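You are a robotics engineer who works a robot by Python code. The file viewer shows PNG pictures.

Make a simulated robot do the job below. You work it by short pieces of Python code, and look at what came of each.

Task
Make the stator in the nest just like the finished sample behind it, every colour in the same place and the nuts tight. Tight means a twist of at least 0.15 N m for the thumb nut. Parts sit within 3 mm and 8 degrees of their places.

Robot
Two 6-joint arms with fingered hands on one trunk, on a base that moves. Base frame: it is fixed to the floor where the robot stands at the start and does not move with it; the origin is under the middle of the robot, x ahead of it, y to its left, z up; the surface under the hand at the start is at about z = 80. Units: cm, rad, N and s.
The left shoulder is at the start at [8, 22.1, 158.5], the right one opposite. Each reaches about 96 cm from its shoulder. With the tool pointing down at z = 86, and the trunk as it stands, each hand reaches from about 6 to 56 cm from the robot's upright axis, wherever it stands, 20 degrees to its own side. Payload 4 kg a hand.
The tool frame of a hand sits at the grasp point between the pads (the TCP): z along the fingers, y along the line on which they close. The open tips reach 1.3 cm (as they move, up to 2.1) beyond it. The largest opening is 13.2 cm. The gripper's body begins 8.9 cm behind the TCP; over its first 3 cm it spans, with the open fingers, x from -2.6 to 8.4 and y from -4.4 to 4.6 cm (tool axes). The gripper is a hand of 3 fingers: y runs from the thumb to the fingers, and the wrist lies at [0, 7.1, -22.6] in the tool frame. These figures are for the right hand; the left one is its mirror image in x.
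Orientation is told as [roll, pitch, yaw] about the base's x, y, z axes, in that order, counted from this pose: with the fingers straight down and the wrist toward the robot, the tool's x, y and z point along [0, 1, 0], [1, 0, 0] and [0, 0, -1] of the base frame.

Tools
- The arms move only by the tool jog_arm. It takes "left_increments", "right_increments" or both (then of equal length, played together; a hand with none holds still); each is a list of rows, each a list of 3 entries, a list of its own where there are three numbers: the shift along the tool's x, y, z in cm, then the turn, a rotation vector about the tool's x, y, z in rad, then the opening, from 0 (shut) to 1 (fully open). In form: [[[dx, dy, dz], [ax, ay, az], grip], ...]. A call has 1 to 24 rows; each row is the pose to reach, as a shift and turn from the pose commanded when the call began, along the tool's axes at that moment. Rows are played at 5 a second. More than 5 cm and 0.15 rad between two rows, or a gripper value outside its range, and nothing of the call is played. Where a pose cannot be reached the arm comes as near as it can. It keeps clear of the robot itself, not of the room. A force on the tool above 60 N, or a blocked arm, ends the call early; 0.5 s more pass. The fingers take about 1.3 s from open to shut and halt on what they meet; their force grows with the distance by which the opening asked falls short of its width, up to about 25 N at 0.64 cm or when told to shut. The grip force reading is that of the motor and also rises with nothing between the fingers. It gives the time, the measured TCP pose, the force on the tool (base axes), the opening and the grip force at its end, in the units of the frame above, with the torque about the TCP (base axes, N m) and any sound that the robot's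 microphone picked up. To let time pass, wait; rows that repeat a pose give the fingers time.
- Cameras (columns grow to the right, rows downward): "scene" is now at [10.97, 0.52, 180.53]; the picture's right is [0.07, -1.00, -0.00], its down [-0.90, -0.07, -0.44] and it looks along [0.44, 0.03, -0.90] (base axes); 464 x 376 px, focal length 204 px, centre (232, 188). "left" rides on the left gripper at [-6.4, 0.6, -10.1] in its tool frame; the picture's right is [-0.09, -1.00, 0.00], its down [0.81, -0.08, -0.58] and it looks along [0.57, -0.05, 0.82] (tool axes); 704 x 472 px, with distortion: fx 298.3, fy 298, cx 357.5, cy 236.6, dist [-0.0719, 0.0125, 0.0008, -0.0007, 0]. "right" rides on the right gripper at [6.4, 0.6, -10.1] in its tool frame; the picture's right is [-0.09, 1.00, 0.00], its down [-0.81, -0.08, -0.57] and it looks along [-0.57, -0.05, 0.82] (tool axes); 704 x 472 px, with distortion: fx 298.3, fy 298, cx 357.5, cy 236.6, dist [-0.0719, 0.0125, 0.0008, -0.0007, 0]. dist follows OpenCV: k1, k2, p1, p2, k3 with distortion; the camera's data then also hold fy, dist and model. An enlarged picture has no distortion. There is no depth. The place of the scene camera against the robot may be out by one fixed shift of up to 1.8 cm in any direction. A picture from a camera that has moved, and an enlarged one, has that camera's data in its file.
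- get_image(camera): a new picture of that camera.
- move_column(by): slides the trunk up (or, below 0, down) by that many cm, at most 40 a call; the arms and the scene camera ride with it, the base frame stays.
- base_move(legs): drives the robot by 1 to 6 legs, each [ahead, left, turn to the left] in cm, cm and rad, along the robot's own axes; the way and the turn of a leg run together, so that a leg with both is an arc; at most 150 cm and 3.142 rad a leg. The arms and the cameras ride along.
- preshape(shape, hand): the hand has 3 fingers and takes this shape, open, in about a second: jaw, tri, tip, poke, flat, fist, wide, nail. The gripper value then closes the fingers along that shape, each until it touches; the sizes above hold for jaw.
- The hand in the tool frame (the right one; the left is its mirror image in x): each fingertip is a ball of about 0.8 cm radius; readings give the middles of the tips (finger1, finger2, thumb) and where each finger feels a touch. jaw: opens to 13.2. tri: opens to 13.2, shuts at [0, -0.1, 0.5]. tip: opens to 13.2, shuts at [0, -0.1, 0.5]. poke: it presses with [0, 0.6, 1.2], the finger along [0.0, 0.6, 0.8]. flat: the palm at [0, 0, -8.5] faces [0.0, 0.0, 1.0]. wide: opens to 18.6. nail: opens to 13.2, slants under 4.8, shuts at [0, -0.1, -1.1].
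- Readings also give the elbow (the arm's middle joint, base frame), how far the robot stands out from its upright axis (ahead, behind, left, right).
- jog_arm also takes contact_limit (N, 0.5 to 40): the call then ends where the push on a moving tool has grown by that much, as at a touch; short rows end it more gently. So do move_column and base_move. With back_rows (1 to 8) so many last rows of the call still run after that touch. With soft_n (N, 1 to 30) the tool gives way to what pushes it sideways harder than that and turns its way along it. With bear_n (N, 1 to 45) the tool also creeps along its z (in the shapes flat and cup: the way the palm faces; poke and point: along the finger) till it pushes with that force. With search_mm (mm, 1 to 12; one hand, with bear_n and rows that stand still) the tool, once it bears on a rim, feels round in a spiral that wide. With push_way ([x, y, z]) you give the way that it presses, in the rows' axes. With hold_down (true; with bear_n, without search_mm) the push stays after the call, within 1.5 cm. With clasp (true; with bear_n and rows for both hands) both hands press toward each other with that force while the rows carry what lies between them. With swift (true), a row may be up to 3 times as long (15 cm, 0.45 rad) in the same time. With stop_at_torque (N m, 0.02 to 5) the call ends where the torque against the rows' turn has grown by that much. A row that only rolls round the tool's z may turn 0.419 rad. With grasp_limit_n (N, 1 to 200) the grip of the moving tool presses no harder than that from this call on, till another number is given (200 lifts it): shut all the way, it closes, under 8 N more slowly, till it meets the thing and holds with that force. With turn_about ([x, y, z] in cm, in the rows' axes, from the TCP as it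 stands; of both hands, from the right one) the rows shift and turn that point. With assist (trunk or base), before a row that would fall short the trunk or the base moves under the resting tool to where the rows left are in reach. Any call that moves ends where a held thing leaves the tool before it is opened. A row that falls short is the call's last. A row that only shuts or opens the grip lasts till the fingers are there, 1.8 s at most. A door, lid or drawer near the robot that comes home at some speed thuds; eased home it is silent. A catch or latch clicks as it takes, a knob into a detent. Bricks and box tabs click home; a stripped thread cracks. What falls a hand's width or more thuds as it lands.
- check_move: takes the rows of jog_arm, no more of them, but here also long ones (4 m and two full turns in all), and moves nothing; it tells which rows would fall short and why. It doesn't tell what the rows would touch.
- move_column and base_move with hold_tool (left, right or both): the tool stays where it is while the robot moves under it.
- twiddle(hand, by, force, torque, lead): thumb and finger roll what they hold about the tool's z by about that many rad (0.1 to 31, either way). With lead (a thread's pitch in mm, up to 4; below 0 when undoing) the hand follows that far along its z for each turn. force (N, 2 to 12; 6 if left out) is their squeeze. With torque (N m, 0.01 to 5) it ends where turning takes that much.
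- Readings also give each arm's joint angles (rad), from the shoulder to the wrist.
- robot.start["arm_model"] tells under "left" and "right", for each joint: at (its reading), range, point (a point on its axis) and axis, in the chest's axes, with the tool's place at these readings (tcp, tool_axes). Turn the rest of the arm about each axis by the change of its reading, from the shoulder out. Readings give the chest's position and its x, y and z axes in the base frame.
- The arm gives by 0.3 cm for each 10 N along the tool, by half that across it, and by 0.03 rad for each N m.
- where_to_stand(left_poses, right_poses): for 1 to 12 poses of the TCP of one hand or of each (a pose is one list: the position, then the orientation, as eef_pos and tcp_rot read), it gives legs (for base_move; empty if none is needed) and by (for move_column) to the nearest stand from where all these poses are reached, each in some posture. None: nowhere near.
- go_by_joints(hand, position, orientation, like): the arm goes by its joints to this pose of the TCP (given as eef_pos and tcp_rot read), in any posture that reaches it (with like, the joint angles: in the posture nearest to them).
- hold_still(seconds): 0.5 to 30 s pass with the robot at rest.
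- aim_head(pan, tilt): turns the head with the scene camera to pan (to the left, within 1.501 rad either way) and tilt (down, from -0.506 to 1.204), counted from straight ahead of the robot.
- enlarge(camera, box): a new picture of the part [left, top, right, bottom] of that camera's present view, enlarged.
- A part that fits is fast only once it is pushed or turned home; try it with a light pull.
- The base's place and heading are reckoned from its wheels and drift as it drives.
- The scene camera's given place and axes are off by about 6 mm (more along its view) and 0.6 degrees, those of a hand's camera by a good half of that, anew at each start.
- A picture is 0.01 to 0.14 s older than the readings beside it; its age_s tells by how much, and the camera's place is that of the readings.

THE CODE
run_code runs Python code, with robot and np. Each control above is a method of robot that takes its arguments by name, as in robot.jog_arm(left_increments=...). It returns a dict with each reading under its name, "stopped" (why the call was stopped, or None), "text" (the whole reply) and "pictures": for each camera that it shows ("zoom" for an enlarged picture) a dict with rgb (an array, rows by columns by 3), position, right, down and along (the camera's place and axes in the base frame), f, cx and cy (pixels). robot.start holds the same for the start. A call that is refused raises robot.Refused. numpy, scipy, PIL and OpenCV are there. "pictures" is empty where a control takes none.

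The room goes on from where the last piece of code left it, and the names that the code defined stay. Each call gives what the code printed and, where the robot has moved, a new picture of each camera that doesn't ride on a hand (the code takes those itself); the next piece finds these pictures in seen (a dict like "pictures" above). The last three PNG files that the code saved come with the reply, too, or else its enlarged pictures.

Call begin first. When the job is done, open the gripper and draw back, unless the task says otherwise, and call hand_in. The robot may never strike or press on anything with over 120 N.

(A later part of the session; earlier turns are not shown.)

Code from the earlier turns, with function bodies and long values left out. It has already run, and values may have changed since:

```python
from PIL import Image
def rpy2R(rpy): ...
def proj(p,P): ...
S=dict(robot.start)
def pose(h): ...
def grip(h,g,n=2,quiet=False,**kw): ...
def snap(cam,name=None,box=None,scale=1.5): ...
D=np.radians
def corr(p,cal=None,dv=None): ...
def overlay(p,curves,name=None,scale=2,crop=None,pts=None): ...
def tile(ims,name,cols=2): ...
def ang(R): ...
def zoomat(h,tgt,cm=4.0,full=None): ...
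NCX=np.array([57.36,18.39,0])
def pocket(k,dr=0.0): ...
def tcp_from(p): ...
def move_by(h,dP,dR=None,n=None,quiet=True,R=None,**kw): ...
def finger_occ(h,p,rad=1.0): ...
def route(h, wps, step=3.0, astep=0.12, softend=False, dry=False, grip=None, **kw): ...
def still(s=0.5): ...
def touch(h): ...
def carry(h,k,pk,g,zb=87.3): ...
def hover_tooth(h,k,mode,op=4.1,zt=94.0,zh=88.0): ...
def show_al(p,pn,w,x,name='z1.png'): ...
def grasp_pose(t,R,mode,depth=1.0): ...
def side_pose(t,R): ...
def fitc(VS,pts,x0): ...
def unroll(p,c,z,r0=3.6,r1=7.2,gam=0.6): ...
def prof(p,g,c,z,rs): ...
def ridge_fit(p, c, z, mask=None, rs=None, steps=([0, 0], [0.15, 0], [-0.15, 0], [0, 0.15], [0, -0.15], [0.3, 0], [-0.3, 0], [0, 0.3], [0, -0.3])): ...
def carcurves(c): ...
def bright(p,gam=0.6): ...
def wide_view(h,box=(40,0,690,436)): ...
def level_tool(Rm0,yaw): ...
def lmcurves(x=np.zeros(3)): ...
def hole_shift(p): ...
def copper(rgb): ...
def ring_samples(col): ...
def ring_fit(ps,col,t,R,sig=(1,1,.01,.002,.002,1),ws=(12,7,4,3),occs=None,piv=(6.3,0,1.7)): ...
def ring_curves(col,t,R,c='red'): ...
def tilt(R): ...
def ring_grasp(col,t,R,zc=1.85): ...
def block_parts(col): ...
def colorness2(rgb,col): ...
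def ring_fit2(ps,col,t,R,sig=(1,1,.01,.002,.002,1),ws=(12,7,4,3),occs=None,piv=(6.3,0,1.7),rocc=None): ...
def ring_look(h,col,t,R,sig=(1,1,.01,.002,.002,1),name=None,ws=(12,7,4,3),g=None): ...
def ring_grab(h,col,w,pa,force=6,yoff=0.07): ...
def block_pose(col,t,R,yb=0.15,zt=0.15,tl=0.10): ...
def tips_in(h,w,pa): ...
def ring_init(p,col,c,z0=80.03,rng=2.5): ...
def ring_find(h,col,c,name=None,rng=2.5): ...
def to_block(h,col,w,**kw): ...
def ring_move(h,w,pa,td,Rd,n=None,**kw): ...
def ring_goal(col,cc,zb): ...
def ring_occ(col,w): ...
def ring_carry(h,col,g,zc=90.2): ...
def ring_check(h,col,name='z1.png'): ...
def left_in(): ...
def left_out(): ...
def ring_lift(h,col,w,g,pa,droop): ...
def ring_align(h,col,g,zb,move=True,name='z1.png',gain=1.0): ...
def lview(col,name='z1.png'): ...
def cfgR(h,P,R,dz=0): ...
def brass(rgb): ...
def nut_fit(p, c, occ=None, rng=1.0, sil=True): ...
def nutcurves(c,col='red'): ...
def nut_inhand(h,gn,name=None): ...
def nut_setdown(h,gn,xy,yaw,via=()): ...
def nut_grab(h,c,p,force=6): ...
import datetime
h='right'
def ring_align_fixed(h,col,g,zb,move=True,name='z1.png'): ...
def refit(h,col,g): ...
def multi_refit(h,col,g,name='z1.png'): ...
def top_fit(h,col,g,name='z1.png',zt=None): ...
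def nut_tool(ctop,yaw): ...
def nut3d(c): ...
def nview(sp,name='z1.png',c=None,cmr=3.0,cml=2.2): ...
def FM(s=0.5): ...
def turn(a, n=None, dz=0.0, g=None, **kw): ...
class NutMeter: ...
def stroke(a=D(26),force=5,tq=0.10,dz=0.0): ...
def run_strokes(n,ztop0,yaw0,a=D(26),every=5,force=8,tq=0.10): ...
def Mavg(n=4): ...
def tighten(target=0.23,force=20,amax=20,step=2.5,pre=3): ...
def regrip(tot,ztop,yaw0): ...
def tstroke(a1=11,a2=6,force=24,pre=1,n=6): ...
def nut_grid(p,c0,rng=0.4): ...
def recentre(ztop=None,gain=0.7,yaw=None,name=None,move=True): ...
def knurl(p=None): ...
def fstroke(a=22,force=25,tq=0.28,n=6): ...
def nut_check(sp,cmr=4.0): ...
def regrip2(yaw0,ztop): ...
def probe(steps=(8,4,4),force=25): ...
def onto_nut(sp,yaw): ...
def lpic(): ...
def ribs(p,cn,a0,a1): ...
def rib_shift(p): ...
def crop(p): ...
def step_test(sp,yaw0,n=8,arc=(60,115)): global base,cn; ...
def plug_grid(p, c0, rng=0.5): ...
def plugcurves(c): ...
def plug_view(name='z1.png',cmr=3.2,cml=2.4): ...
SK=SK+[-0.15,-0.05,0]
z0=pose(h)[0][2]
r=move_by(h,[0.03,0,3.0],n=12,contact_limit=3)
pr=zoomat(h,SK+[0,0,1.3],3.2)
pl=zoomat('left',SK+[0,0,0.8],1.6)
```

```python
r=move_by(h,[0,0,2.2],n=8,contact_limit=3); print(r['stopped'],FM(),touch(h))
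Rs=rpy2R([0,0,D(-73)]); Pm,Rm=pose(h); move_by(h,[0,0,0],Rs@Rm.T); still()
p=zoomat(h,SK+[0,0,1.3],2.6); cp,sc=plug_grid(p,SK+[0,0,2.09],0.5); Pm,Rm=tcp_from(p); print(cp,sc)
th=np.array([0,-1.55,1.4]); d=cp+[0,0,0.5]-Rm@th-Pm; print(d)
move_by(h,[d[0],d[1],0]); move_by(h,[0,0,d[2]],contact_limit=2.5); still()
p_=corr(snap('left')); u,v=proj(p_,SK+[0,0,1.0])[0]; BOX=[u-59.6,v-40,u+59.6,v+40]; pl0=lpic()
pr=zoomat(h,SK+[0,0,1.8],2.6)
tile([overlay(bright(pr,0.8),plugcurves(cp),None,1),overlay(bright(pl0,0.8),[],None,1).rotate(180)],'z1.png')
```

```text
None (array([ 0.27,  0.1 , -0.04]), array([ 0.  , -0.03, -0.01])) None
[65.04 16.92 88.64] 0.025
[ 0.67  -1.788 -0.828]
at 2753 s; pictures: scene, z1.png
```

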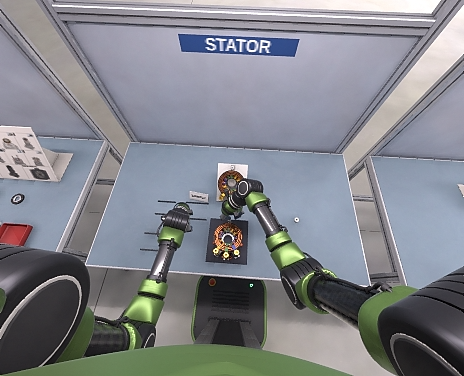

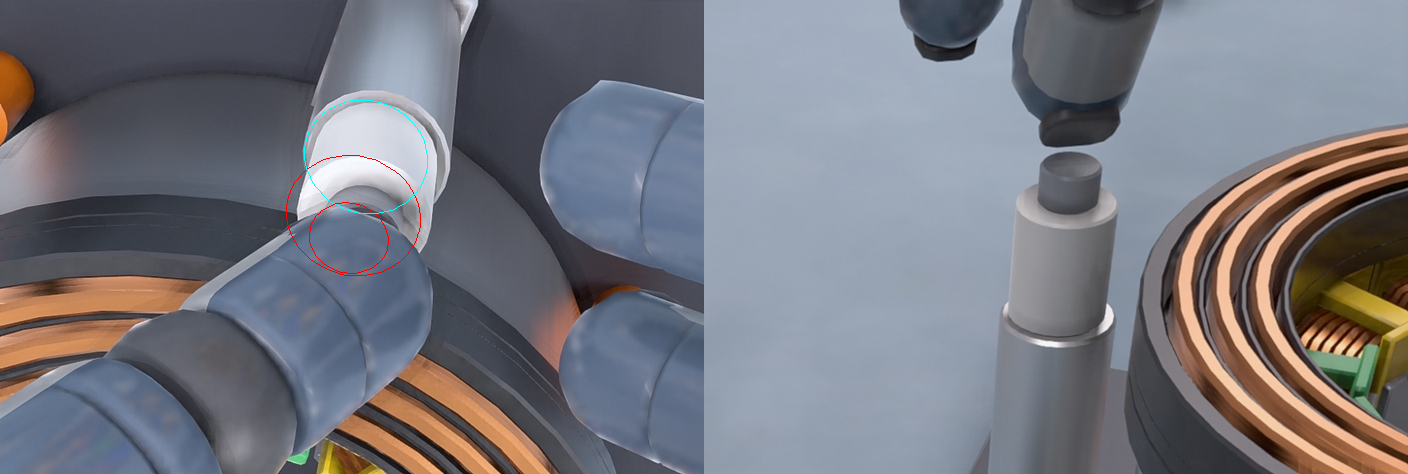

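```python
Pm,Rm=pose(h); move_by(h,Rm@[0,0.12,0],n=2)
r=move_by(h,[0,0,-1.1],n=16,contact_limit=7); print(FM(),touch(h),pose(h)[0])
pl1=lpic()
r=move_by(h,[0,0,2.5],n=6); still(); pl2=lpic()
tile([overlay(bright(q,0.8),[],None,1).rotate(180).crop((200,0,520,474)) for q in (pl0,pl1,pl2)],'z1.png',cols=3)
```

```text
>> heard: snap
r t=2757 pos [65.34 15.41 90.07] rpy [-0.001  0.003 -1.27 ] F [-0.7 -0.5  3.1] M [0.01 0.02 0.03] w 1.19 gf 0.2 q [-0.45  0.1   0.    1.33  0.7  -1.49  1.44] STOP: stopped in row 13 (right hand): the force on the tool changed by as much as was asked; the commanded pose now lies on the row's line, as far along as the tool got
(array([-0.05, -0.77,  2.68]), array([0.03, 0.02, 0.04])) [None, None, [0.04, -1.69, 1.51]] [65.34 15.42 90.08]
at 2760 s; pictures: scene, z1.png
```

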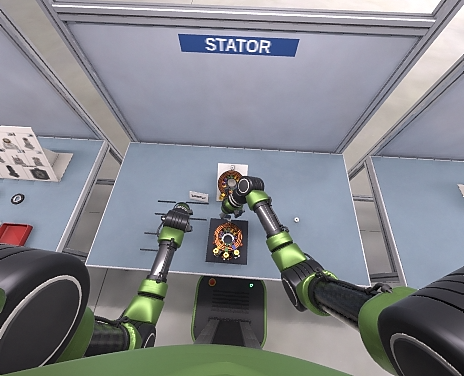

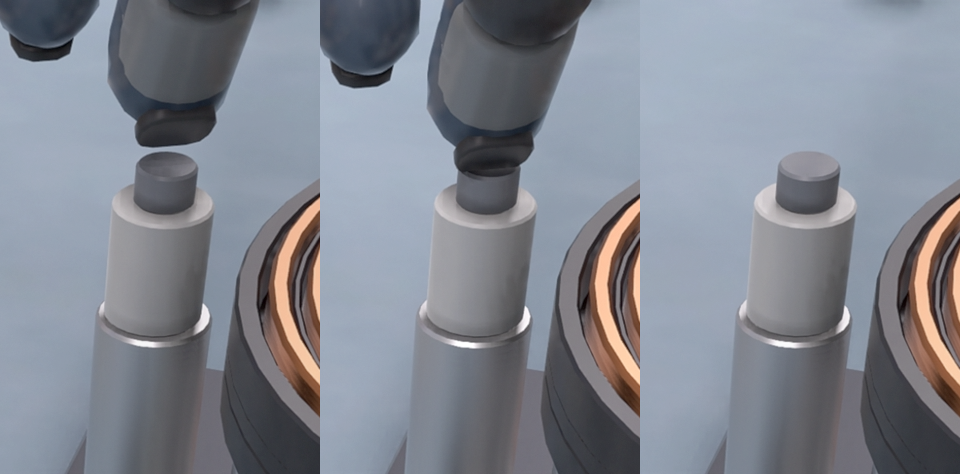

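```python
print([ (np.round(np.linalg.norm(c[0][:2]-NCX[:2]),2),round(c[0][2],2)) for c,_ in carcurves(np.r_[NCX[:2],87.62])])
Pn,Rn=pose(h)
route('left',[((62,39,90),D(-178))])
route(h,[(np.r_[Pn[:2],94],None),((NCX[0],NCX[1],93.5),D(-101))]); grip(h,11.2/13.2,n=3); still()
pn=zoomat(h,NCX+[0,0,87.6],8.5); fo=finger_occ(h,pn,1.25)
cc,sc,n=ridge_fit(pn,NCX+[0.0,0,0],87.62,lambda P:~fo(P,pn['position']),rs=np.arange(4.3,6.7,0.02),steps=([0,0],[.15,0],[-.15,0],[0,.15],[0,-.15]))
xh,ih=hole_shift(pn); print(cc-NCX,sc,xh,ih)
overlay(bright(pn,0.8),[(c,'cyan') for c,_ in carcurves(cc)],'z1.png',2)
```

```text
[(np.float64(4.4), np.float64(87.62)), (np.float64(5.07), np.float64(87.62)), (np.float64(5.67), np.float64(87.62)), (np.float64(6.52), np.float64(87.62))]
r t=2764 pos [57.56 18.33 93.61] rpy [ 0.004  0.007 -1.765] F [0.3 0.2 0.6] M [ 0.   -0.02  0.02] w 11.29 gf 0.0 q [-0.63 -0.19  0.    1.73  0.61 -1.16  2.06]
   tips [[1.16, 6.34, 0.52], [-1.16, 6.43, 0.47], [-0.03, -6.44, 0.42]] {}
[-0.14  -0.093 87.62 ] -15.8 [-0.006 -0.055 -0.   ] {'n': 76, 'med': 0.39, 'inl': 71}
at 2765 s; pictures: scene, z1.png
```

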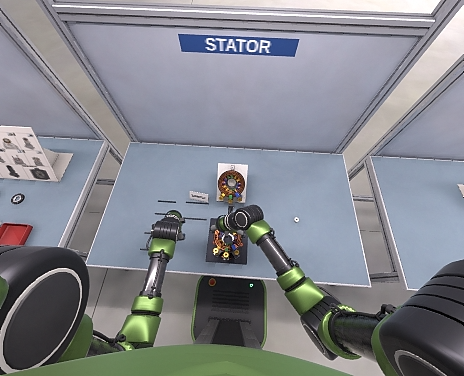

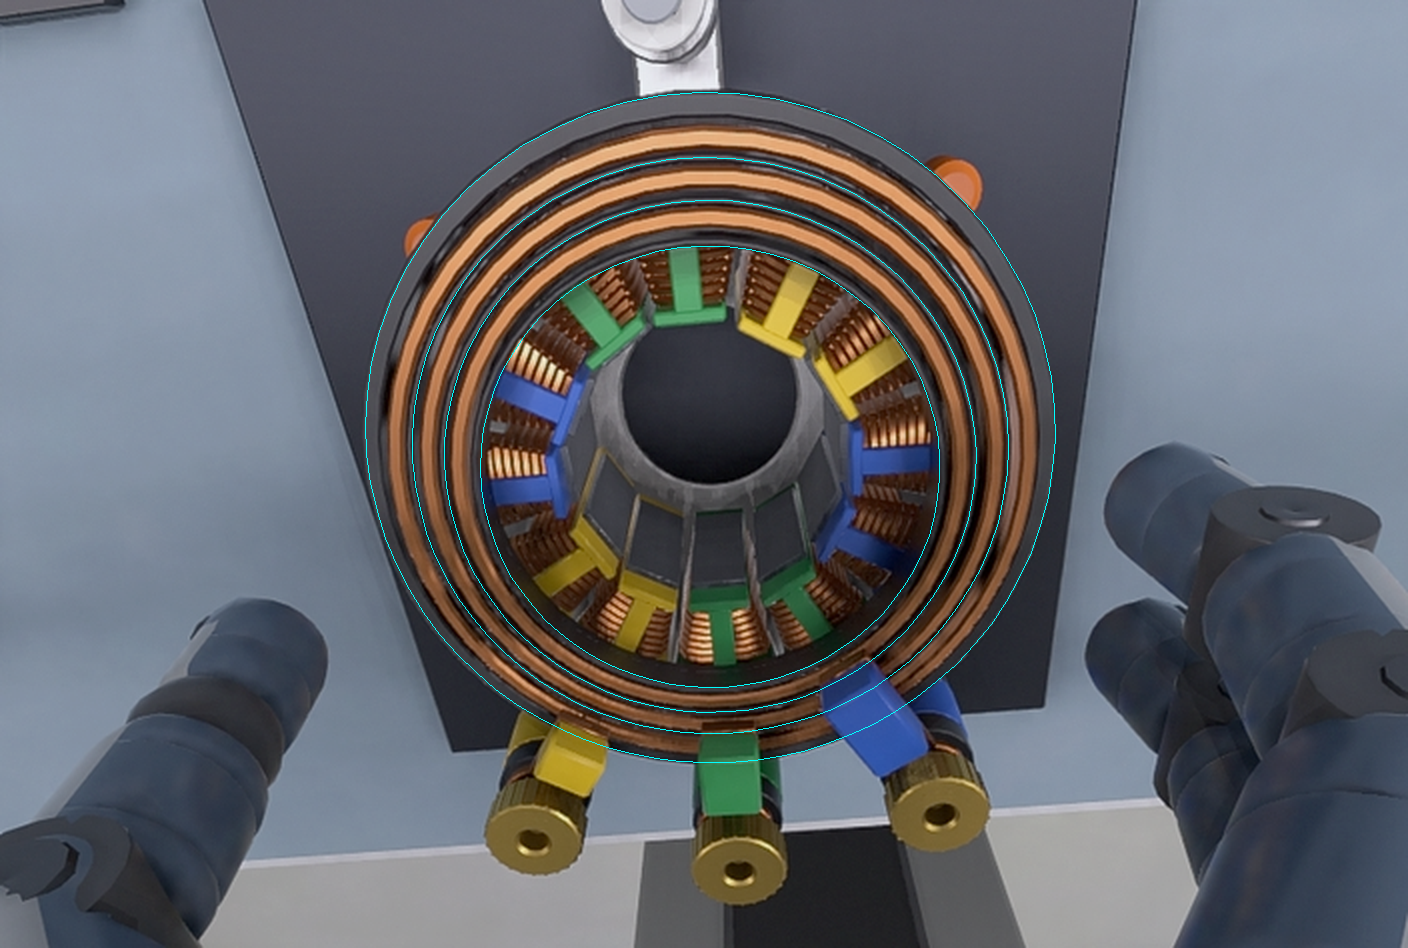

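```python
grip(h,10.65/13.2,n=3); still()
cc=np.r_[(cc[:2]+(NCX+xh)[:2])/2,87.62]; Pm,Rm=tcp_from(corr(snap(h))); Rs=rpy2R([0,0,D(-101)])
d=cc+[0,0,1.45+0.7]-Pm; move_by(h,d,Rs@Rm.T,contact_limit=3); still()
pn=zoomat(h,NCX+[0,0,87.6],8.5); fo=finger_occ(h,pn,1.25)
cc,sc,n=ridge_fit(pn,cc,87.62,lambda P:~fo(P,pn['position']),rs=np.arange(4.3,6.7,0.02),steps=([0,0],[.15,0],[-.15,0],[0,.15],[0,-.15])); Pm,Rm=tcp_from(pn); d=cc-Pm; print(d)
move_by(h,[d[0]*.8,d[1]*.8,0],n=2); still()
p_=corr(snap('left')); u,v=proj(p_,cc+[1.2,6,0])[0]; BOX=[u-90,v-60,u+90,v+60]; pl0=lpic()
r=move_by(h,[0,0,-1.0],n=14,contact_limit=4); print(FM(),touch(h),pose(h)[0])
pl1=lpic()
tile([overlay(bright(q,0.8),[],None,1).rotate(180) for q in (pl0,pl1)],'z1.png')
```

```text
r t=2766 pos [57.55 18.33 93.61] rpy [ 0.004  0.007 -1.765] F [0.3 0.1 0.5] M [0.01 0.   0.01] w 10.70 gf 0.0 q [-0.63 -0.19  0.    1.73  0.61 -1.16  2.06]
   tips [[1.22, 6.2, 0.53], [-1.22, 6.13, 0.49], [0.0, -6.29, 0.42]] {}
[-0.014 -0.024 -2.131]
r t=2773 pos [57.11 18.33 89.03] rpy [ 0.001 -0.003 -1.766] F [-0.4 -0.3  3.1] M [-0.01  0.    0.04] w 10.59 gf 0.0 q [-0.64 -0.17  0.    1.58  0.64 -1.04  1.99] STOP: stopped in row 14 (right hand): the force on the tool changed by as much as was asked; the commanded pose now lies on the row's line, as far along as the tool got
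(array([-0.17,  0.29,  2.45]), array([-0.07, -0.03, -0.02])) [[1.06, 6.04, 1.22], [-1.1, 5.97, 1.18], [-0.07, -5.96, 1.22]] [57.1  18.33 89.04]
at 2774 s; pictures: scene, z1.png
```

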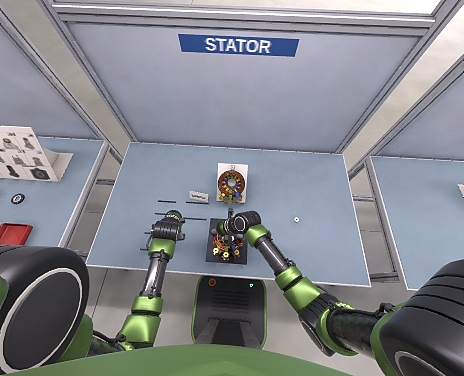

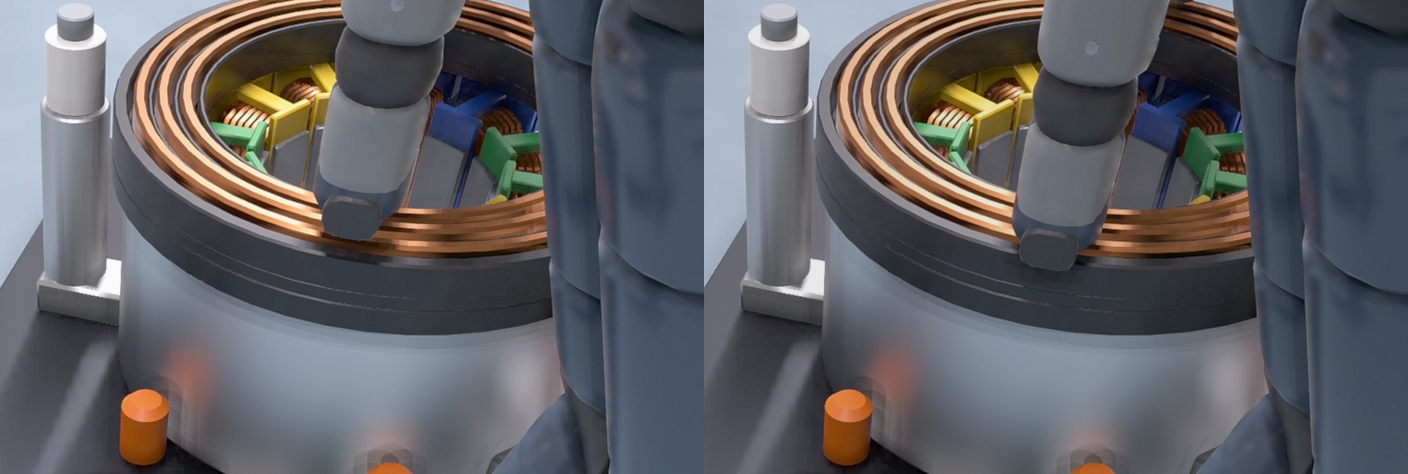

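```python
r=move_by(h,[0,0,-1.1],n=16,contact_limit=18,quiet=False); print(FM(),touch(h)); pl1=lpic()
move_by(h,[0,0,1.3],n=4); grip(h,10.1/13.2,n=3,quiet=True); still()
r=move_by(h,[0,0,-1.2],n=12,contact_limit=3); print(FM(),touch(h),pose(h)[0])
r=move_by(h,[0,0,-1.1],n=16,contact_limit=18,quiet=False); print(FM(),touch(h)); pl2=lpic()
move_by(h,[0,0,3.5],n=6); still(); pl3=lpic()
tile([overlay(bright(q,0.8),[],None,1).rotate(180) for q in (pl0,pl1,pl2,pl3)],'z1.png')
```

```text
r t=2778 pos [57.15 18.42 88.75] rpy [ 0.006 -0.008 -1.769] F [-3.2 -1.1 20.8] M [-0.36  0.11 -0.04] w 10.65 gf 0.0 q [-0.64 -0.16  0.    1.57  0.63 -1.04  1.99]
(array([-2.29, -1.01, 20.62]), array([-0.34,  0.11, -0.04])) [[1.11, 6.01, 0.98], [-1.04, 6.14, 1.02], [0.0, -6.13, 0.87]]
r t=2782 pos [57.11 18.34 89.07] rpy [ 0.004 -0.001 -1.764] F [ 0.1 -0.4  1.8] M [ 0.   -0.02  0.01] w 10.19 gf 0.1 q [-0.64 -0.17  0.    1.58  0.63 -1.05  1.99] STOP: stopped in row 4 (right hand): the force on the tool changed by as much as was asked; the commanded pose now lies on the row's line, as far along as the tool got
(array([ 0.03, -0.26,  1.69]), array([-0.02,  0.01,  0.01])) [[1.25, 6.0, 1.25], None, [0.0, -6.0, 1.22]] [57.19 18.32 89.02]
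r t=2787 pos [57.27 18.31 88.97] rpy [ 0.003 -0.016 -1.761] F [ 0.4 -0.3  3.4] M [-0.17  0.03  0.  ] w 10.36 gf 0.1 q [-0.64 -0.16  0.    1.58  0.62 -1.05  2.  ] STOP: stopped in row 16 (right hand): the force on the tool changed by as much as was asked; the commanded pose now lies on the row's line, as far along as the tool got
(array([ 0.38, -0.65,  3.3 ]), array([-0.24,  0.06,  0.04])) [[0.95, 6.05, 1.3], [-0.87, 5.98, 1.34], [-0.04, -6.65, 1.26]]
r t=2788 pos [57.21 18.31 89.63] rpy [ 0.005 -0.004 -1.762] F [-0.6  0.3  0. ] M [ 0.01  0.03 -0.01] w 10.29 gf 0.0 q [-0.64 -0.17  0.    1.6   0.62 -1.06  2.  ] STOP: stopped in row 3 (right hand): the held thing left the tool; the commanded pose is now the measured one
at 2789 s; pictures: scene, z1.png
```

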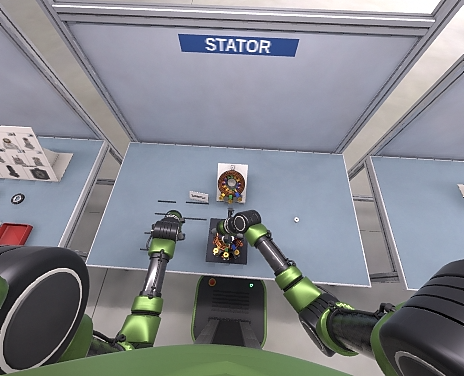

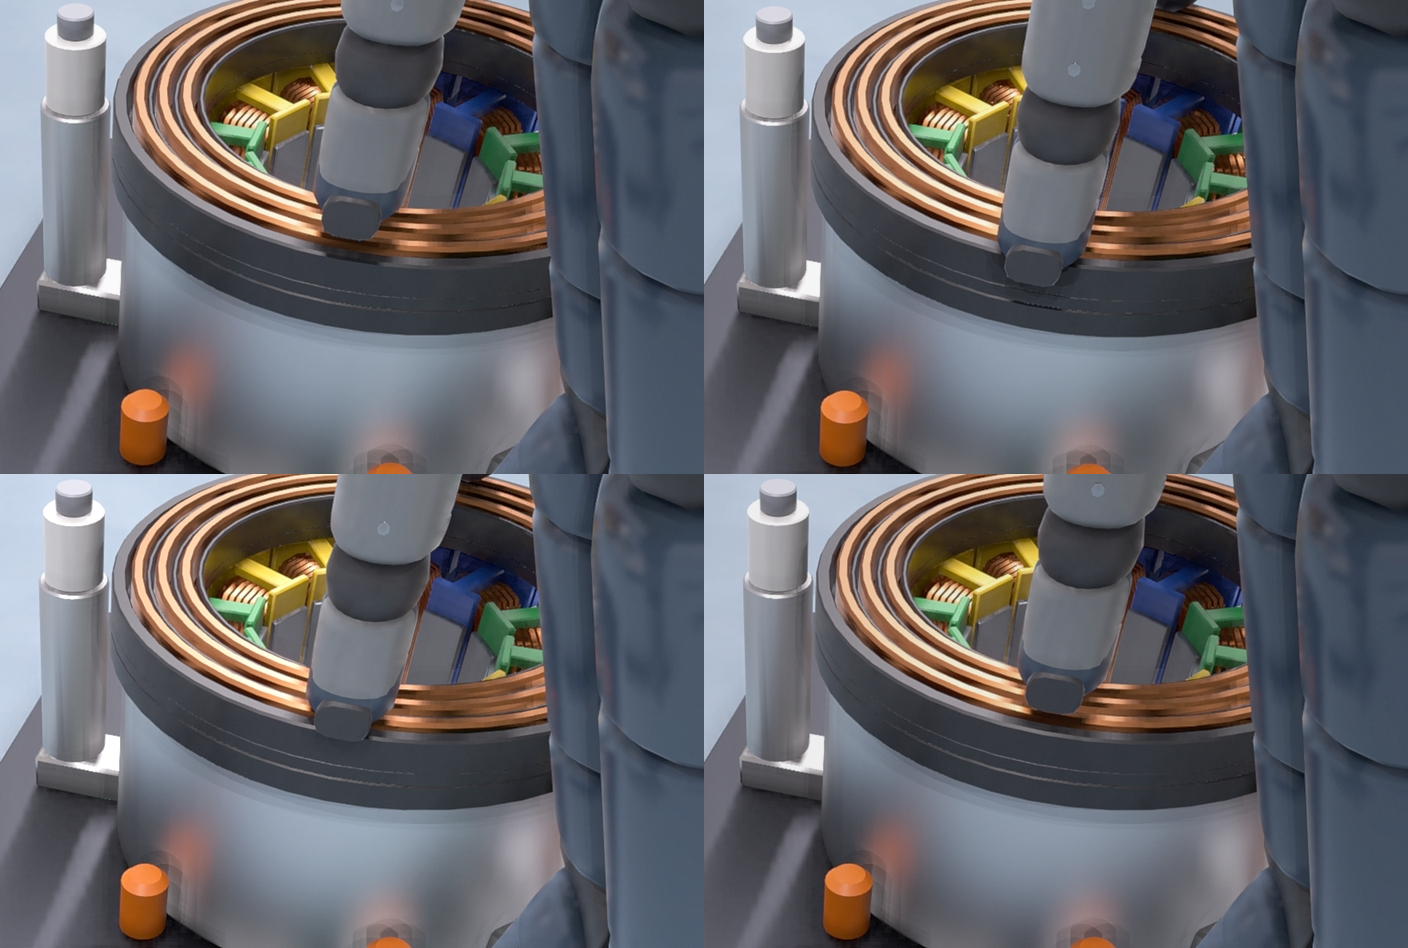

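```python
move_by(h,[0,0,2.5],n=3); grip(h,0.8/13.2,n=3); still()
print([ (np.round(pocket(j)[0]-NCX,2),round(ang(pocket(j)[1]))) for j in (0,3,9)])
pn=zoomat(h,NCX+[0,0,86.5],6.0); xh,ih=hole_shift(pn); Pm,Rm=tcp_from(pn)
tp=NCX+xh+[3.05*np.cos(D(79)),3.05*np.sin(D(79)),0]; tp[2]=pocket(0)[0][2]+5.1; print(tp,S[h+'_fingertips'])
th=np.array(S[h+'_fingertips'][2])+[0,-0.15,1.05]; th[0]=0
d=tp+[0,0,1.9]-Rs@th-Pm; move_by(h,d,Rs@Rm.T,contact_limit=3); still()
pn=zoomat(h,NCX+[0,0,86.5],5.0); Pm,Rm=tcp_from(pn)
overlay(bright(pn,0.8),[(tp[None],'red'),(np.array([Pm+Rm@th,np.r_[(Pm+Rm@th)[:2],tp[2]]]),'lime')],'z1.png',2)
```

```text
r t=2792 pos [57.19 18.37 92.03] rpy [ 0.005 -0.004 -1.762] F [-0.2  0.6  1.1] M [0.02 0.03 0.01] w 0.68 gf 0.2 q [-0.64 -0.18  0.    1.69  0.6  -1.12  2.04]
   tips [[1.23, 1.2, 0.56], [-1.18, 1.16, 0.53], [-0.01, -1.32, 0.38]] {}
[(array([ 5.24, -1.01, 81.4 ]), 169), (array([-1.01, -5.24, 81.4 ]), 79), (array([ 1.01,  5.24, 81.4 ]), -101)]
[57.876 21.32  86.5  ] [[1.23, 1.2, 0.56], [-1.18, 1.16, 0.53], [-0.01, -1.32, 0.38]]
at 2795 s; pictures: scene, z1.png
```

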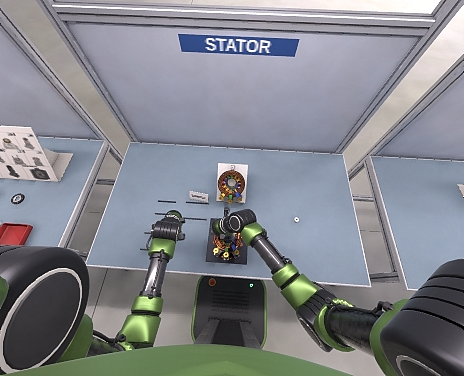

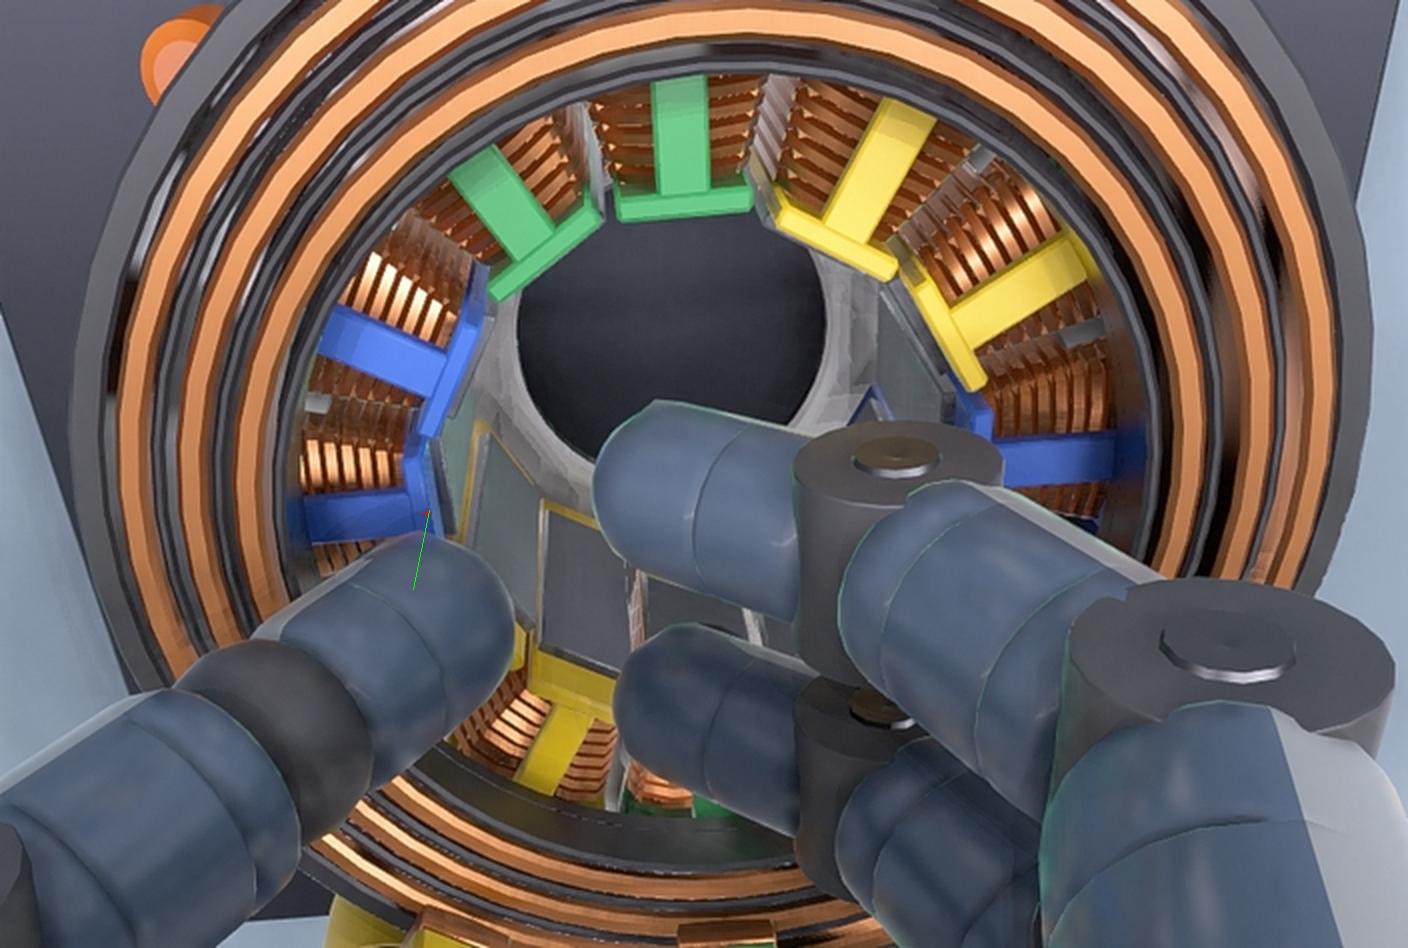

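```python
move_by(h,[0.33*np.cos(D(79)),0.33*np.sin(D(79)),-0.8],contact_limit=3); still()
r=move_by(h,[0,0,-1.4],n=14,contact_limit=2.5); print(FM(),touch(h),pose(h)[0])
r=move_by(h,[0,0,-0.45],n=8,contact_limit=10,quiet=False); print(FM(),touch(h))
pa_=zoomat(h,NCX+[0,0,86.5],5.0)
move_by(h,[0,0,1.0],n=3); move_by(h,[0,0,3.5],n=4); still()
pn=zoomat(h,NCX+[0,0,86.5],5.0)
tile([overlay(bright(q,0.8),[],None,1) for q in (pa_,pn)],'z1.png')
```

```text
r t=2799 pos [57.6  20.25 88.17] rpy [ 0.002 -0.006 -1.761] F [-0.7 -0.6  0.6] M [ 0.03 -0.03  0.03] w 0.80 gf 0.1 q [-0.69 -0.13  0.    1.52  0.62 -1.    2.01] STOP: stopped in row 12 (right hand): the force on the tool changed by as much as was asked; the commanded pose now lies on the row's line, as far along as the tool got
(array([0.2 , 0.14, 0.01]), array([ 0.03,  0.01, -0.03])) None [57.6  20.25 88.19]
r t=2802 pos [57.64 20.37 87.94] rpy [ 0.004  0.004 -1.758] F [-1.3  0.2  8.4] M [0.12 0.01 0.  ] w 0.56 gf 0.2 q [-0.68 -0.13  0.    1.51  0.64 -1.    2.  ]
(array([-0.69, -0.05,  8.13]), array([0.13, 0.02, 0.  ])) [None, None, [-0.18, -1.26, 1.43]]
at 2806 s; pictures: scene, z1.png
```

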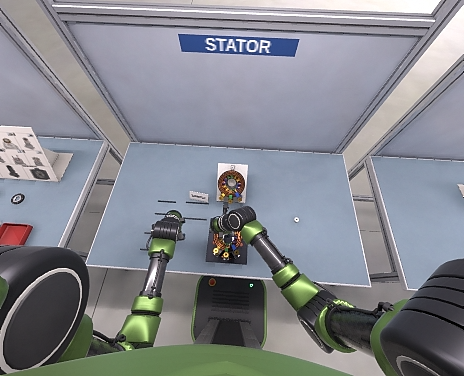

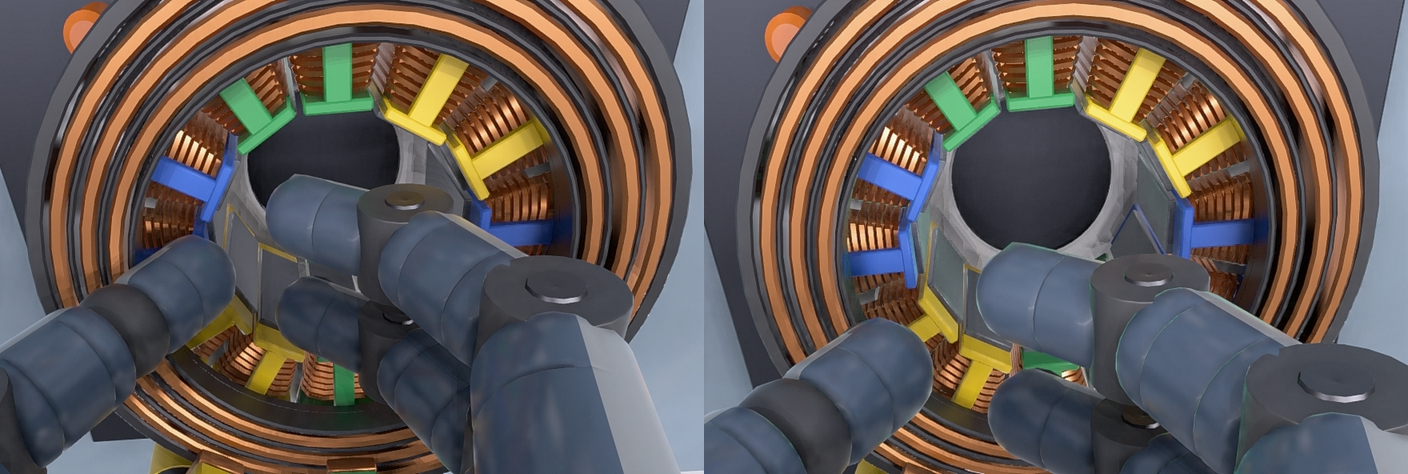

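```python
Pn,Rn=pose(h)
route(h,[(np.r_[Pn[:2],97],None)],grip=1.0); still()
p1=zoomat(h,NCX+[0,0,87],10.5)
route('left',[((62,44,96),D(-170))],grip=1.0)
wps=[((57,5,99),D(-100)),((54,-8,98),D(-100))]
route(h,wps); still()
ps=corr(snap('scene'))
ims=[]
for c_ in (NCX+[0,0,87],np.array([80,14,92])):
    u,v=proj(ps,c_)[0]; q=robot.enlarge(camera='scene',box=[u-30,v-27,u+30,v+27])['pictures']['zoom']; im=Image.fromarray(np.asarray(q['rgb']).astype(np.uint8)); ims.append(im.resize((700,int(700*im.height/im.width)),Image.LANCZOS))
tile(ims,'z1.png'); overlay(bright(p1,0.8),[],'z2.png',2)
```

```text
at 2812 s; pictures: scene, z1.png, z2.png
```

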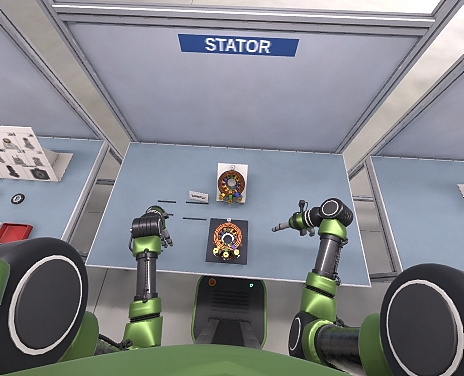

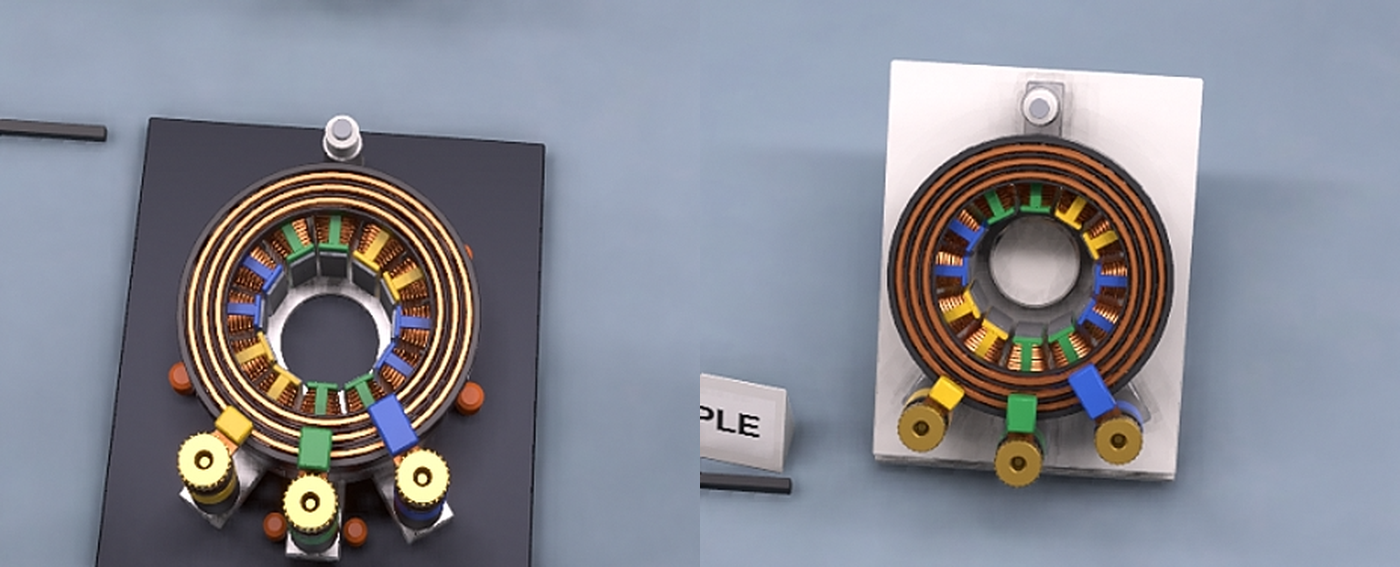

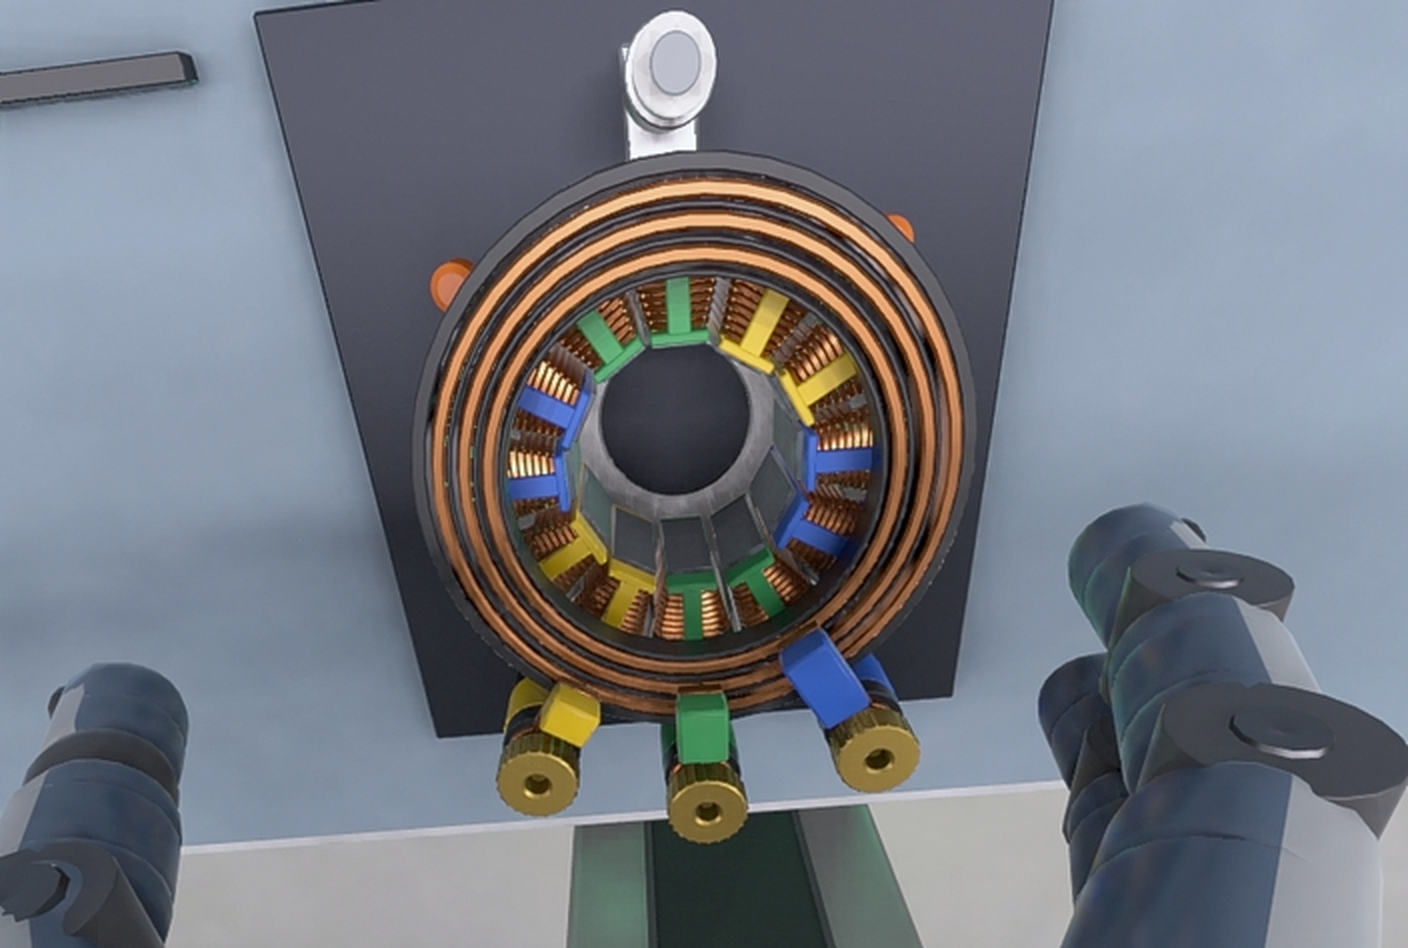

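```python
route(h,[((50,-14,103),D(-110))]); route('left',[((62,50,102),D(-160))]); still(2.0)
q=robot.enlarge(camera='scene',box=[80,135,380,295])['pictures']['zoom']; im=Image.fromarray(np.asarray(q['rgb']).astype(np.uint8)); im.resize((1400,int(1400*im.height/im.width)),Image.LANCZOS).save('z1.png')
print(pose('right')[0],pose('left')[0],S['right_grip_width'],S['left_grip_width'],touch('right'),touch('left'),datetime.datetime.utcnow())
```

```text
Traceback (most recent call last):
  File "code216", line 1, in <module>
    route(h,[((50,-14,103),D(-110))]); route('left',[((62,50,102),D(-160))]); still(2.0)
                                       ~~~~~^^^^^^^^^^^^^^^^^^^^^^^^^^^^^^^^
RuntimeError: route not feasible -0.08 [ 0.49 -0.49  2.2  -0.04 -1.02 -3.08]
at 2813 s; pictures: scene
```

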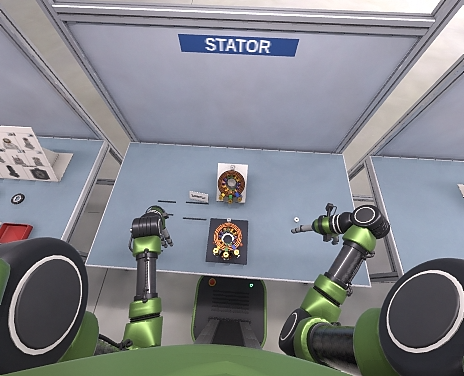

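```python
still(2.0)
q=robot.enlarge(camera='scene',box=[80,135,380,295])['pictures']['zoom']; im=Image.fromarray(np.asarray(q['rgb']).astype(np.uint8)); im.resize((1400,int(1400*im.height/im.width)),Image.LANCZOS).save('z1.png')
print(pose('right')[0], pose('left')[0], S['right_grip_width'], S['left_grip_width'], touch('right'), touch('left'))
```

```text
[ 50.03 -13.91 102.99] [62.09 43.89 96.14] 13.21 13.2 None None
at 2815 s; pictures: scene, z1.png
```

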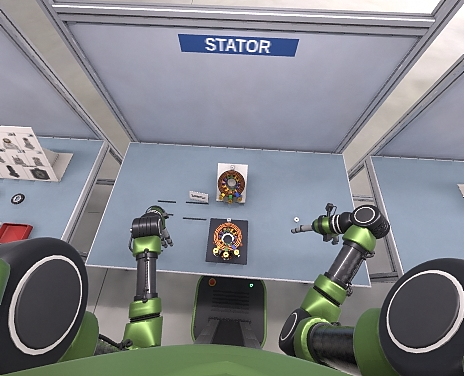

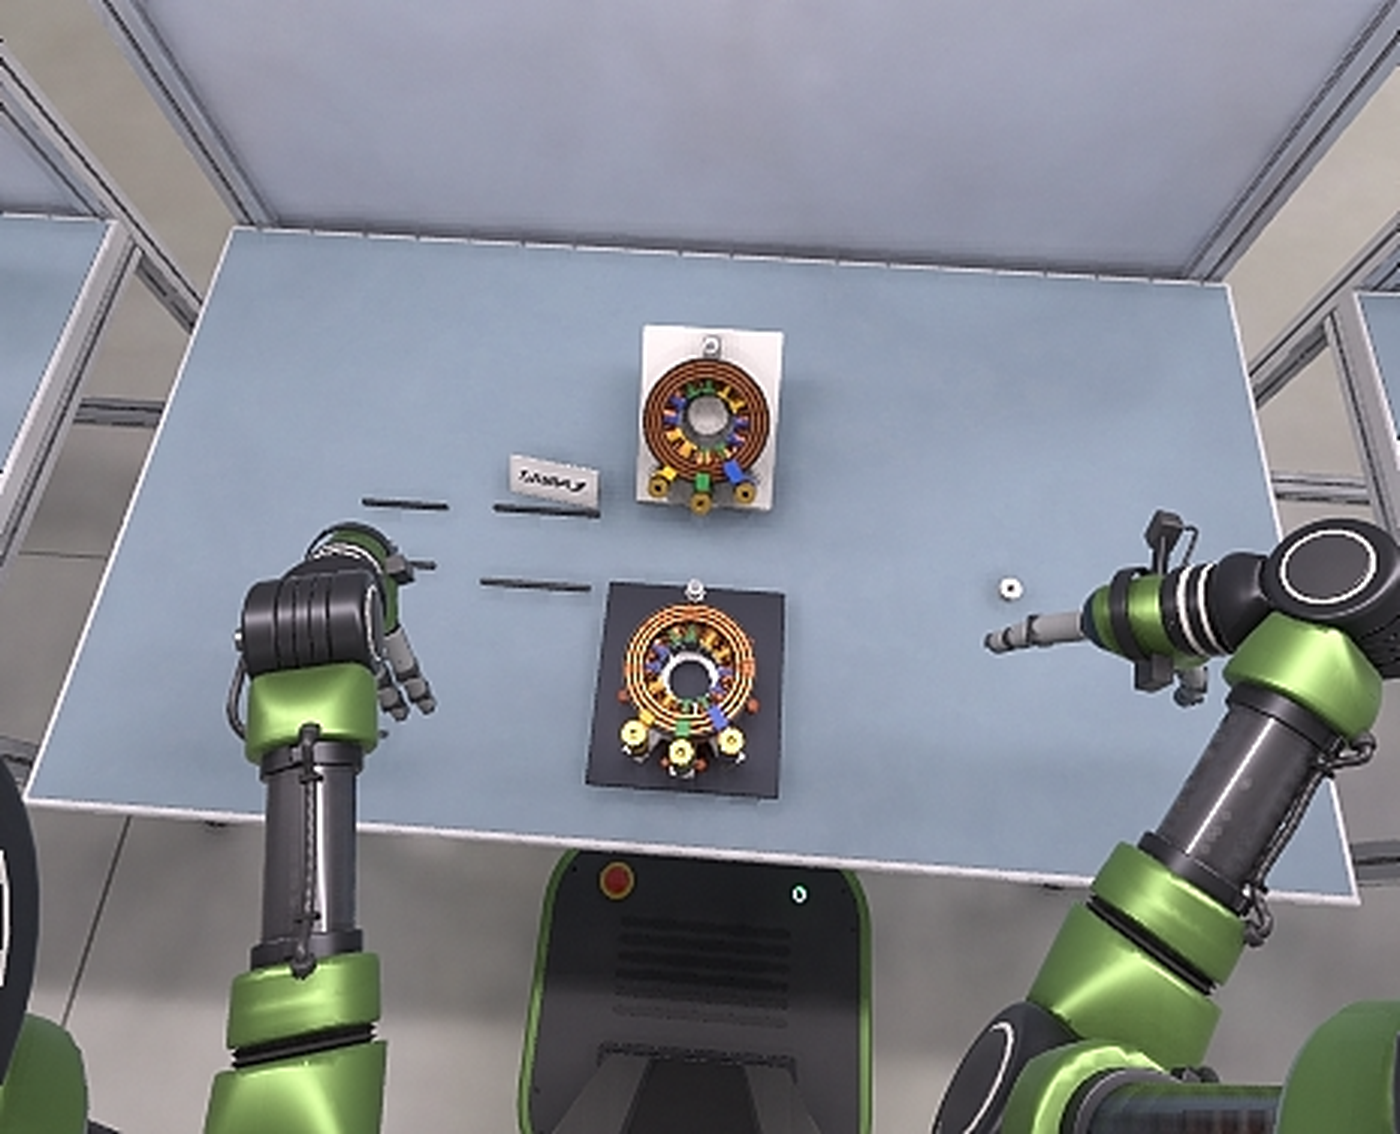

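Request:
hand_in()

```text
Handed in.
```

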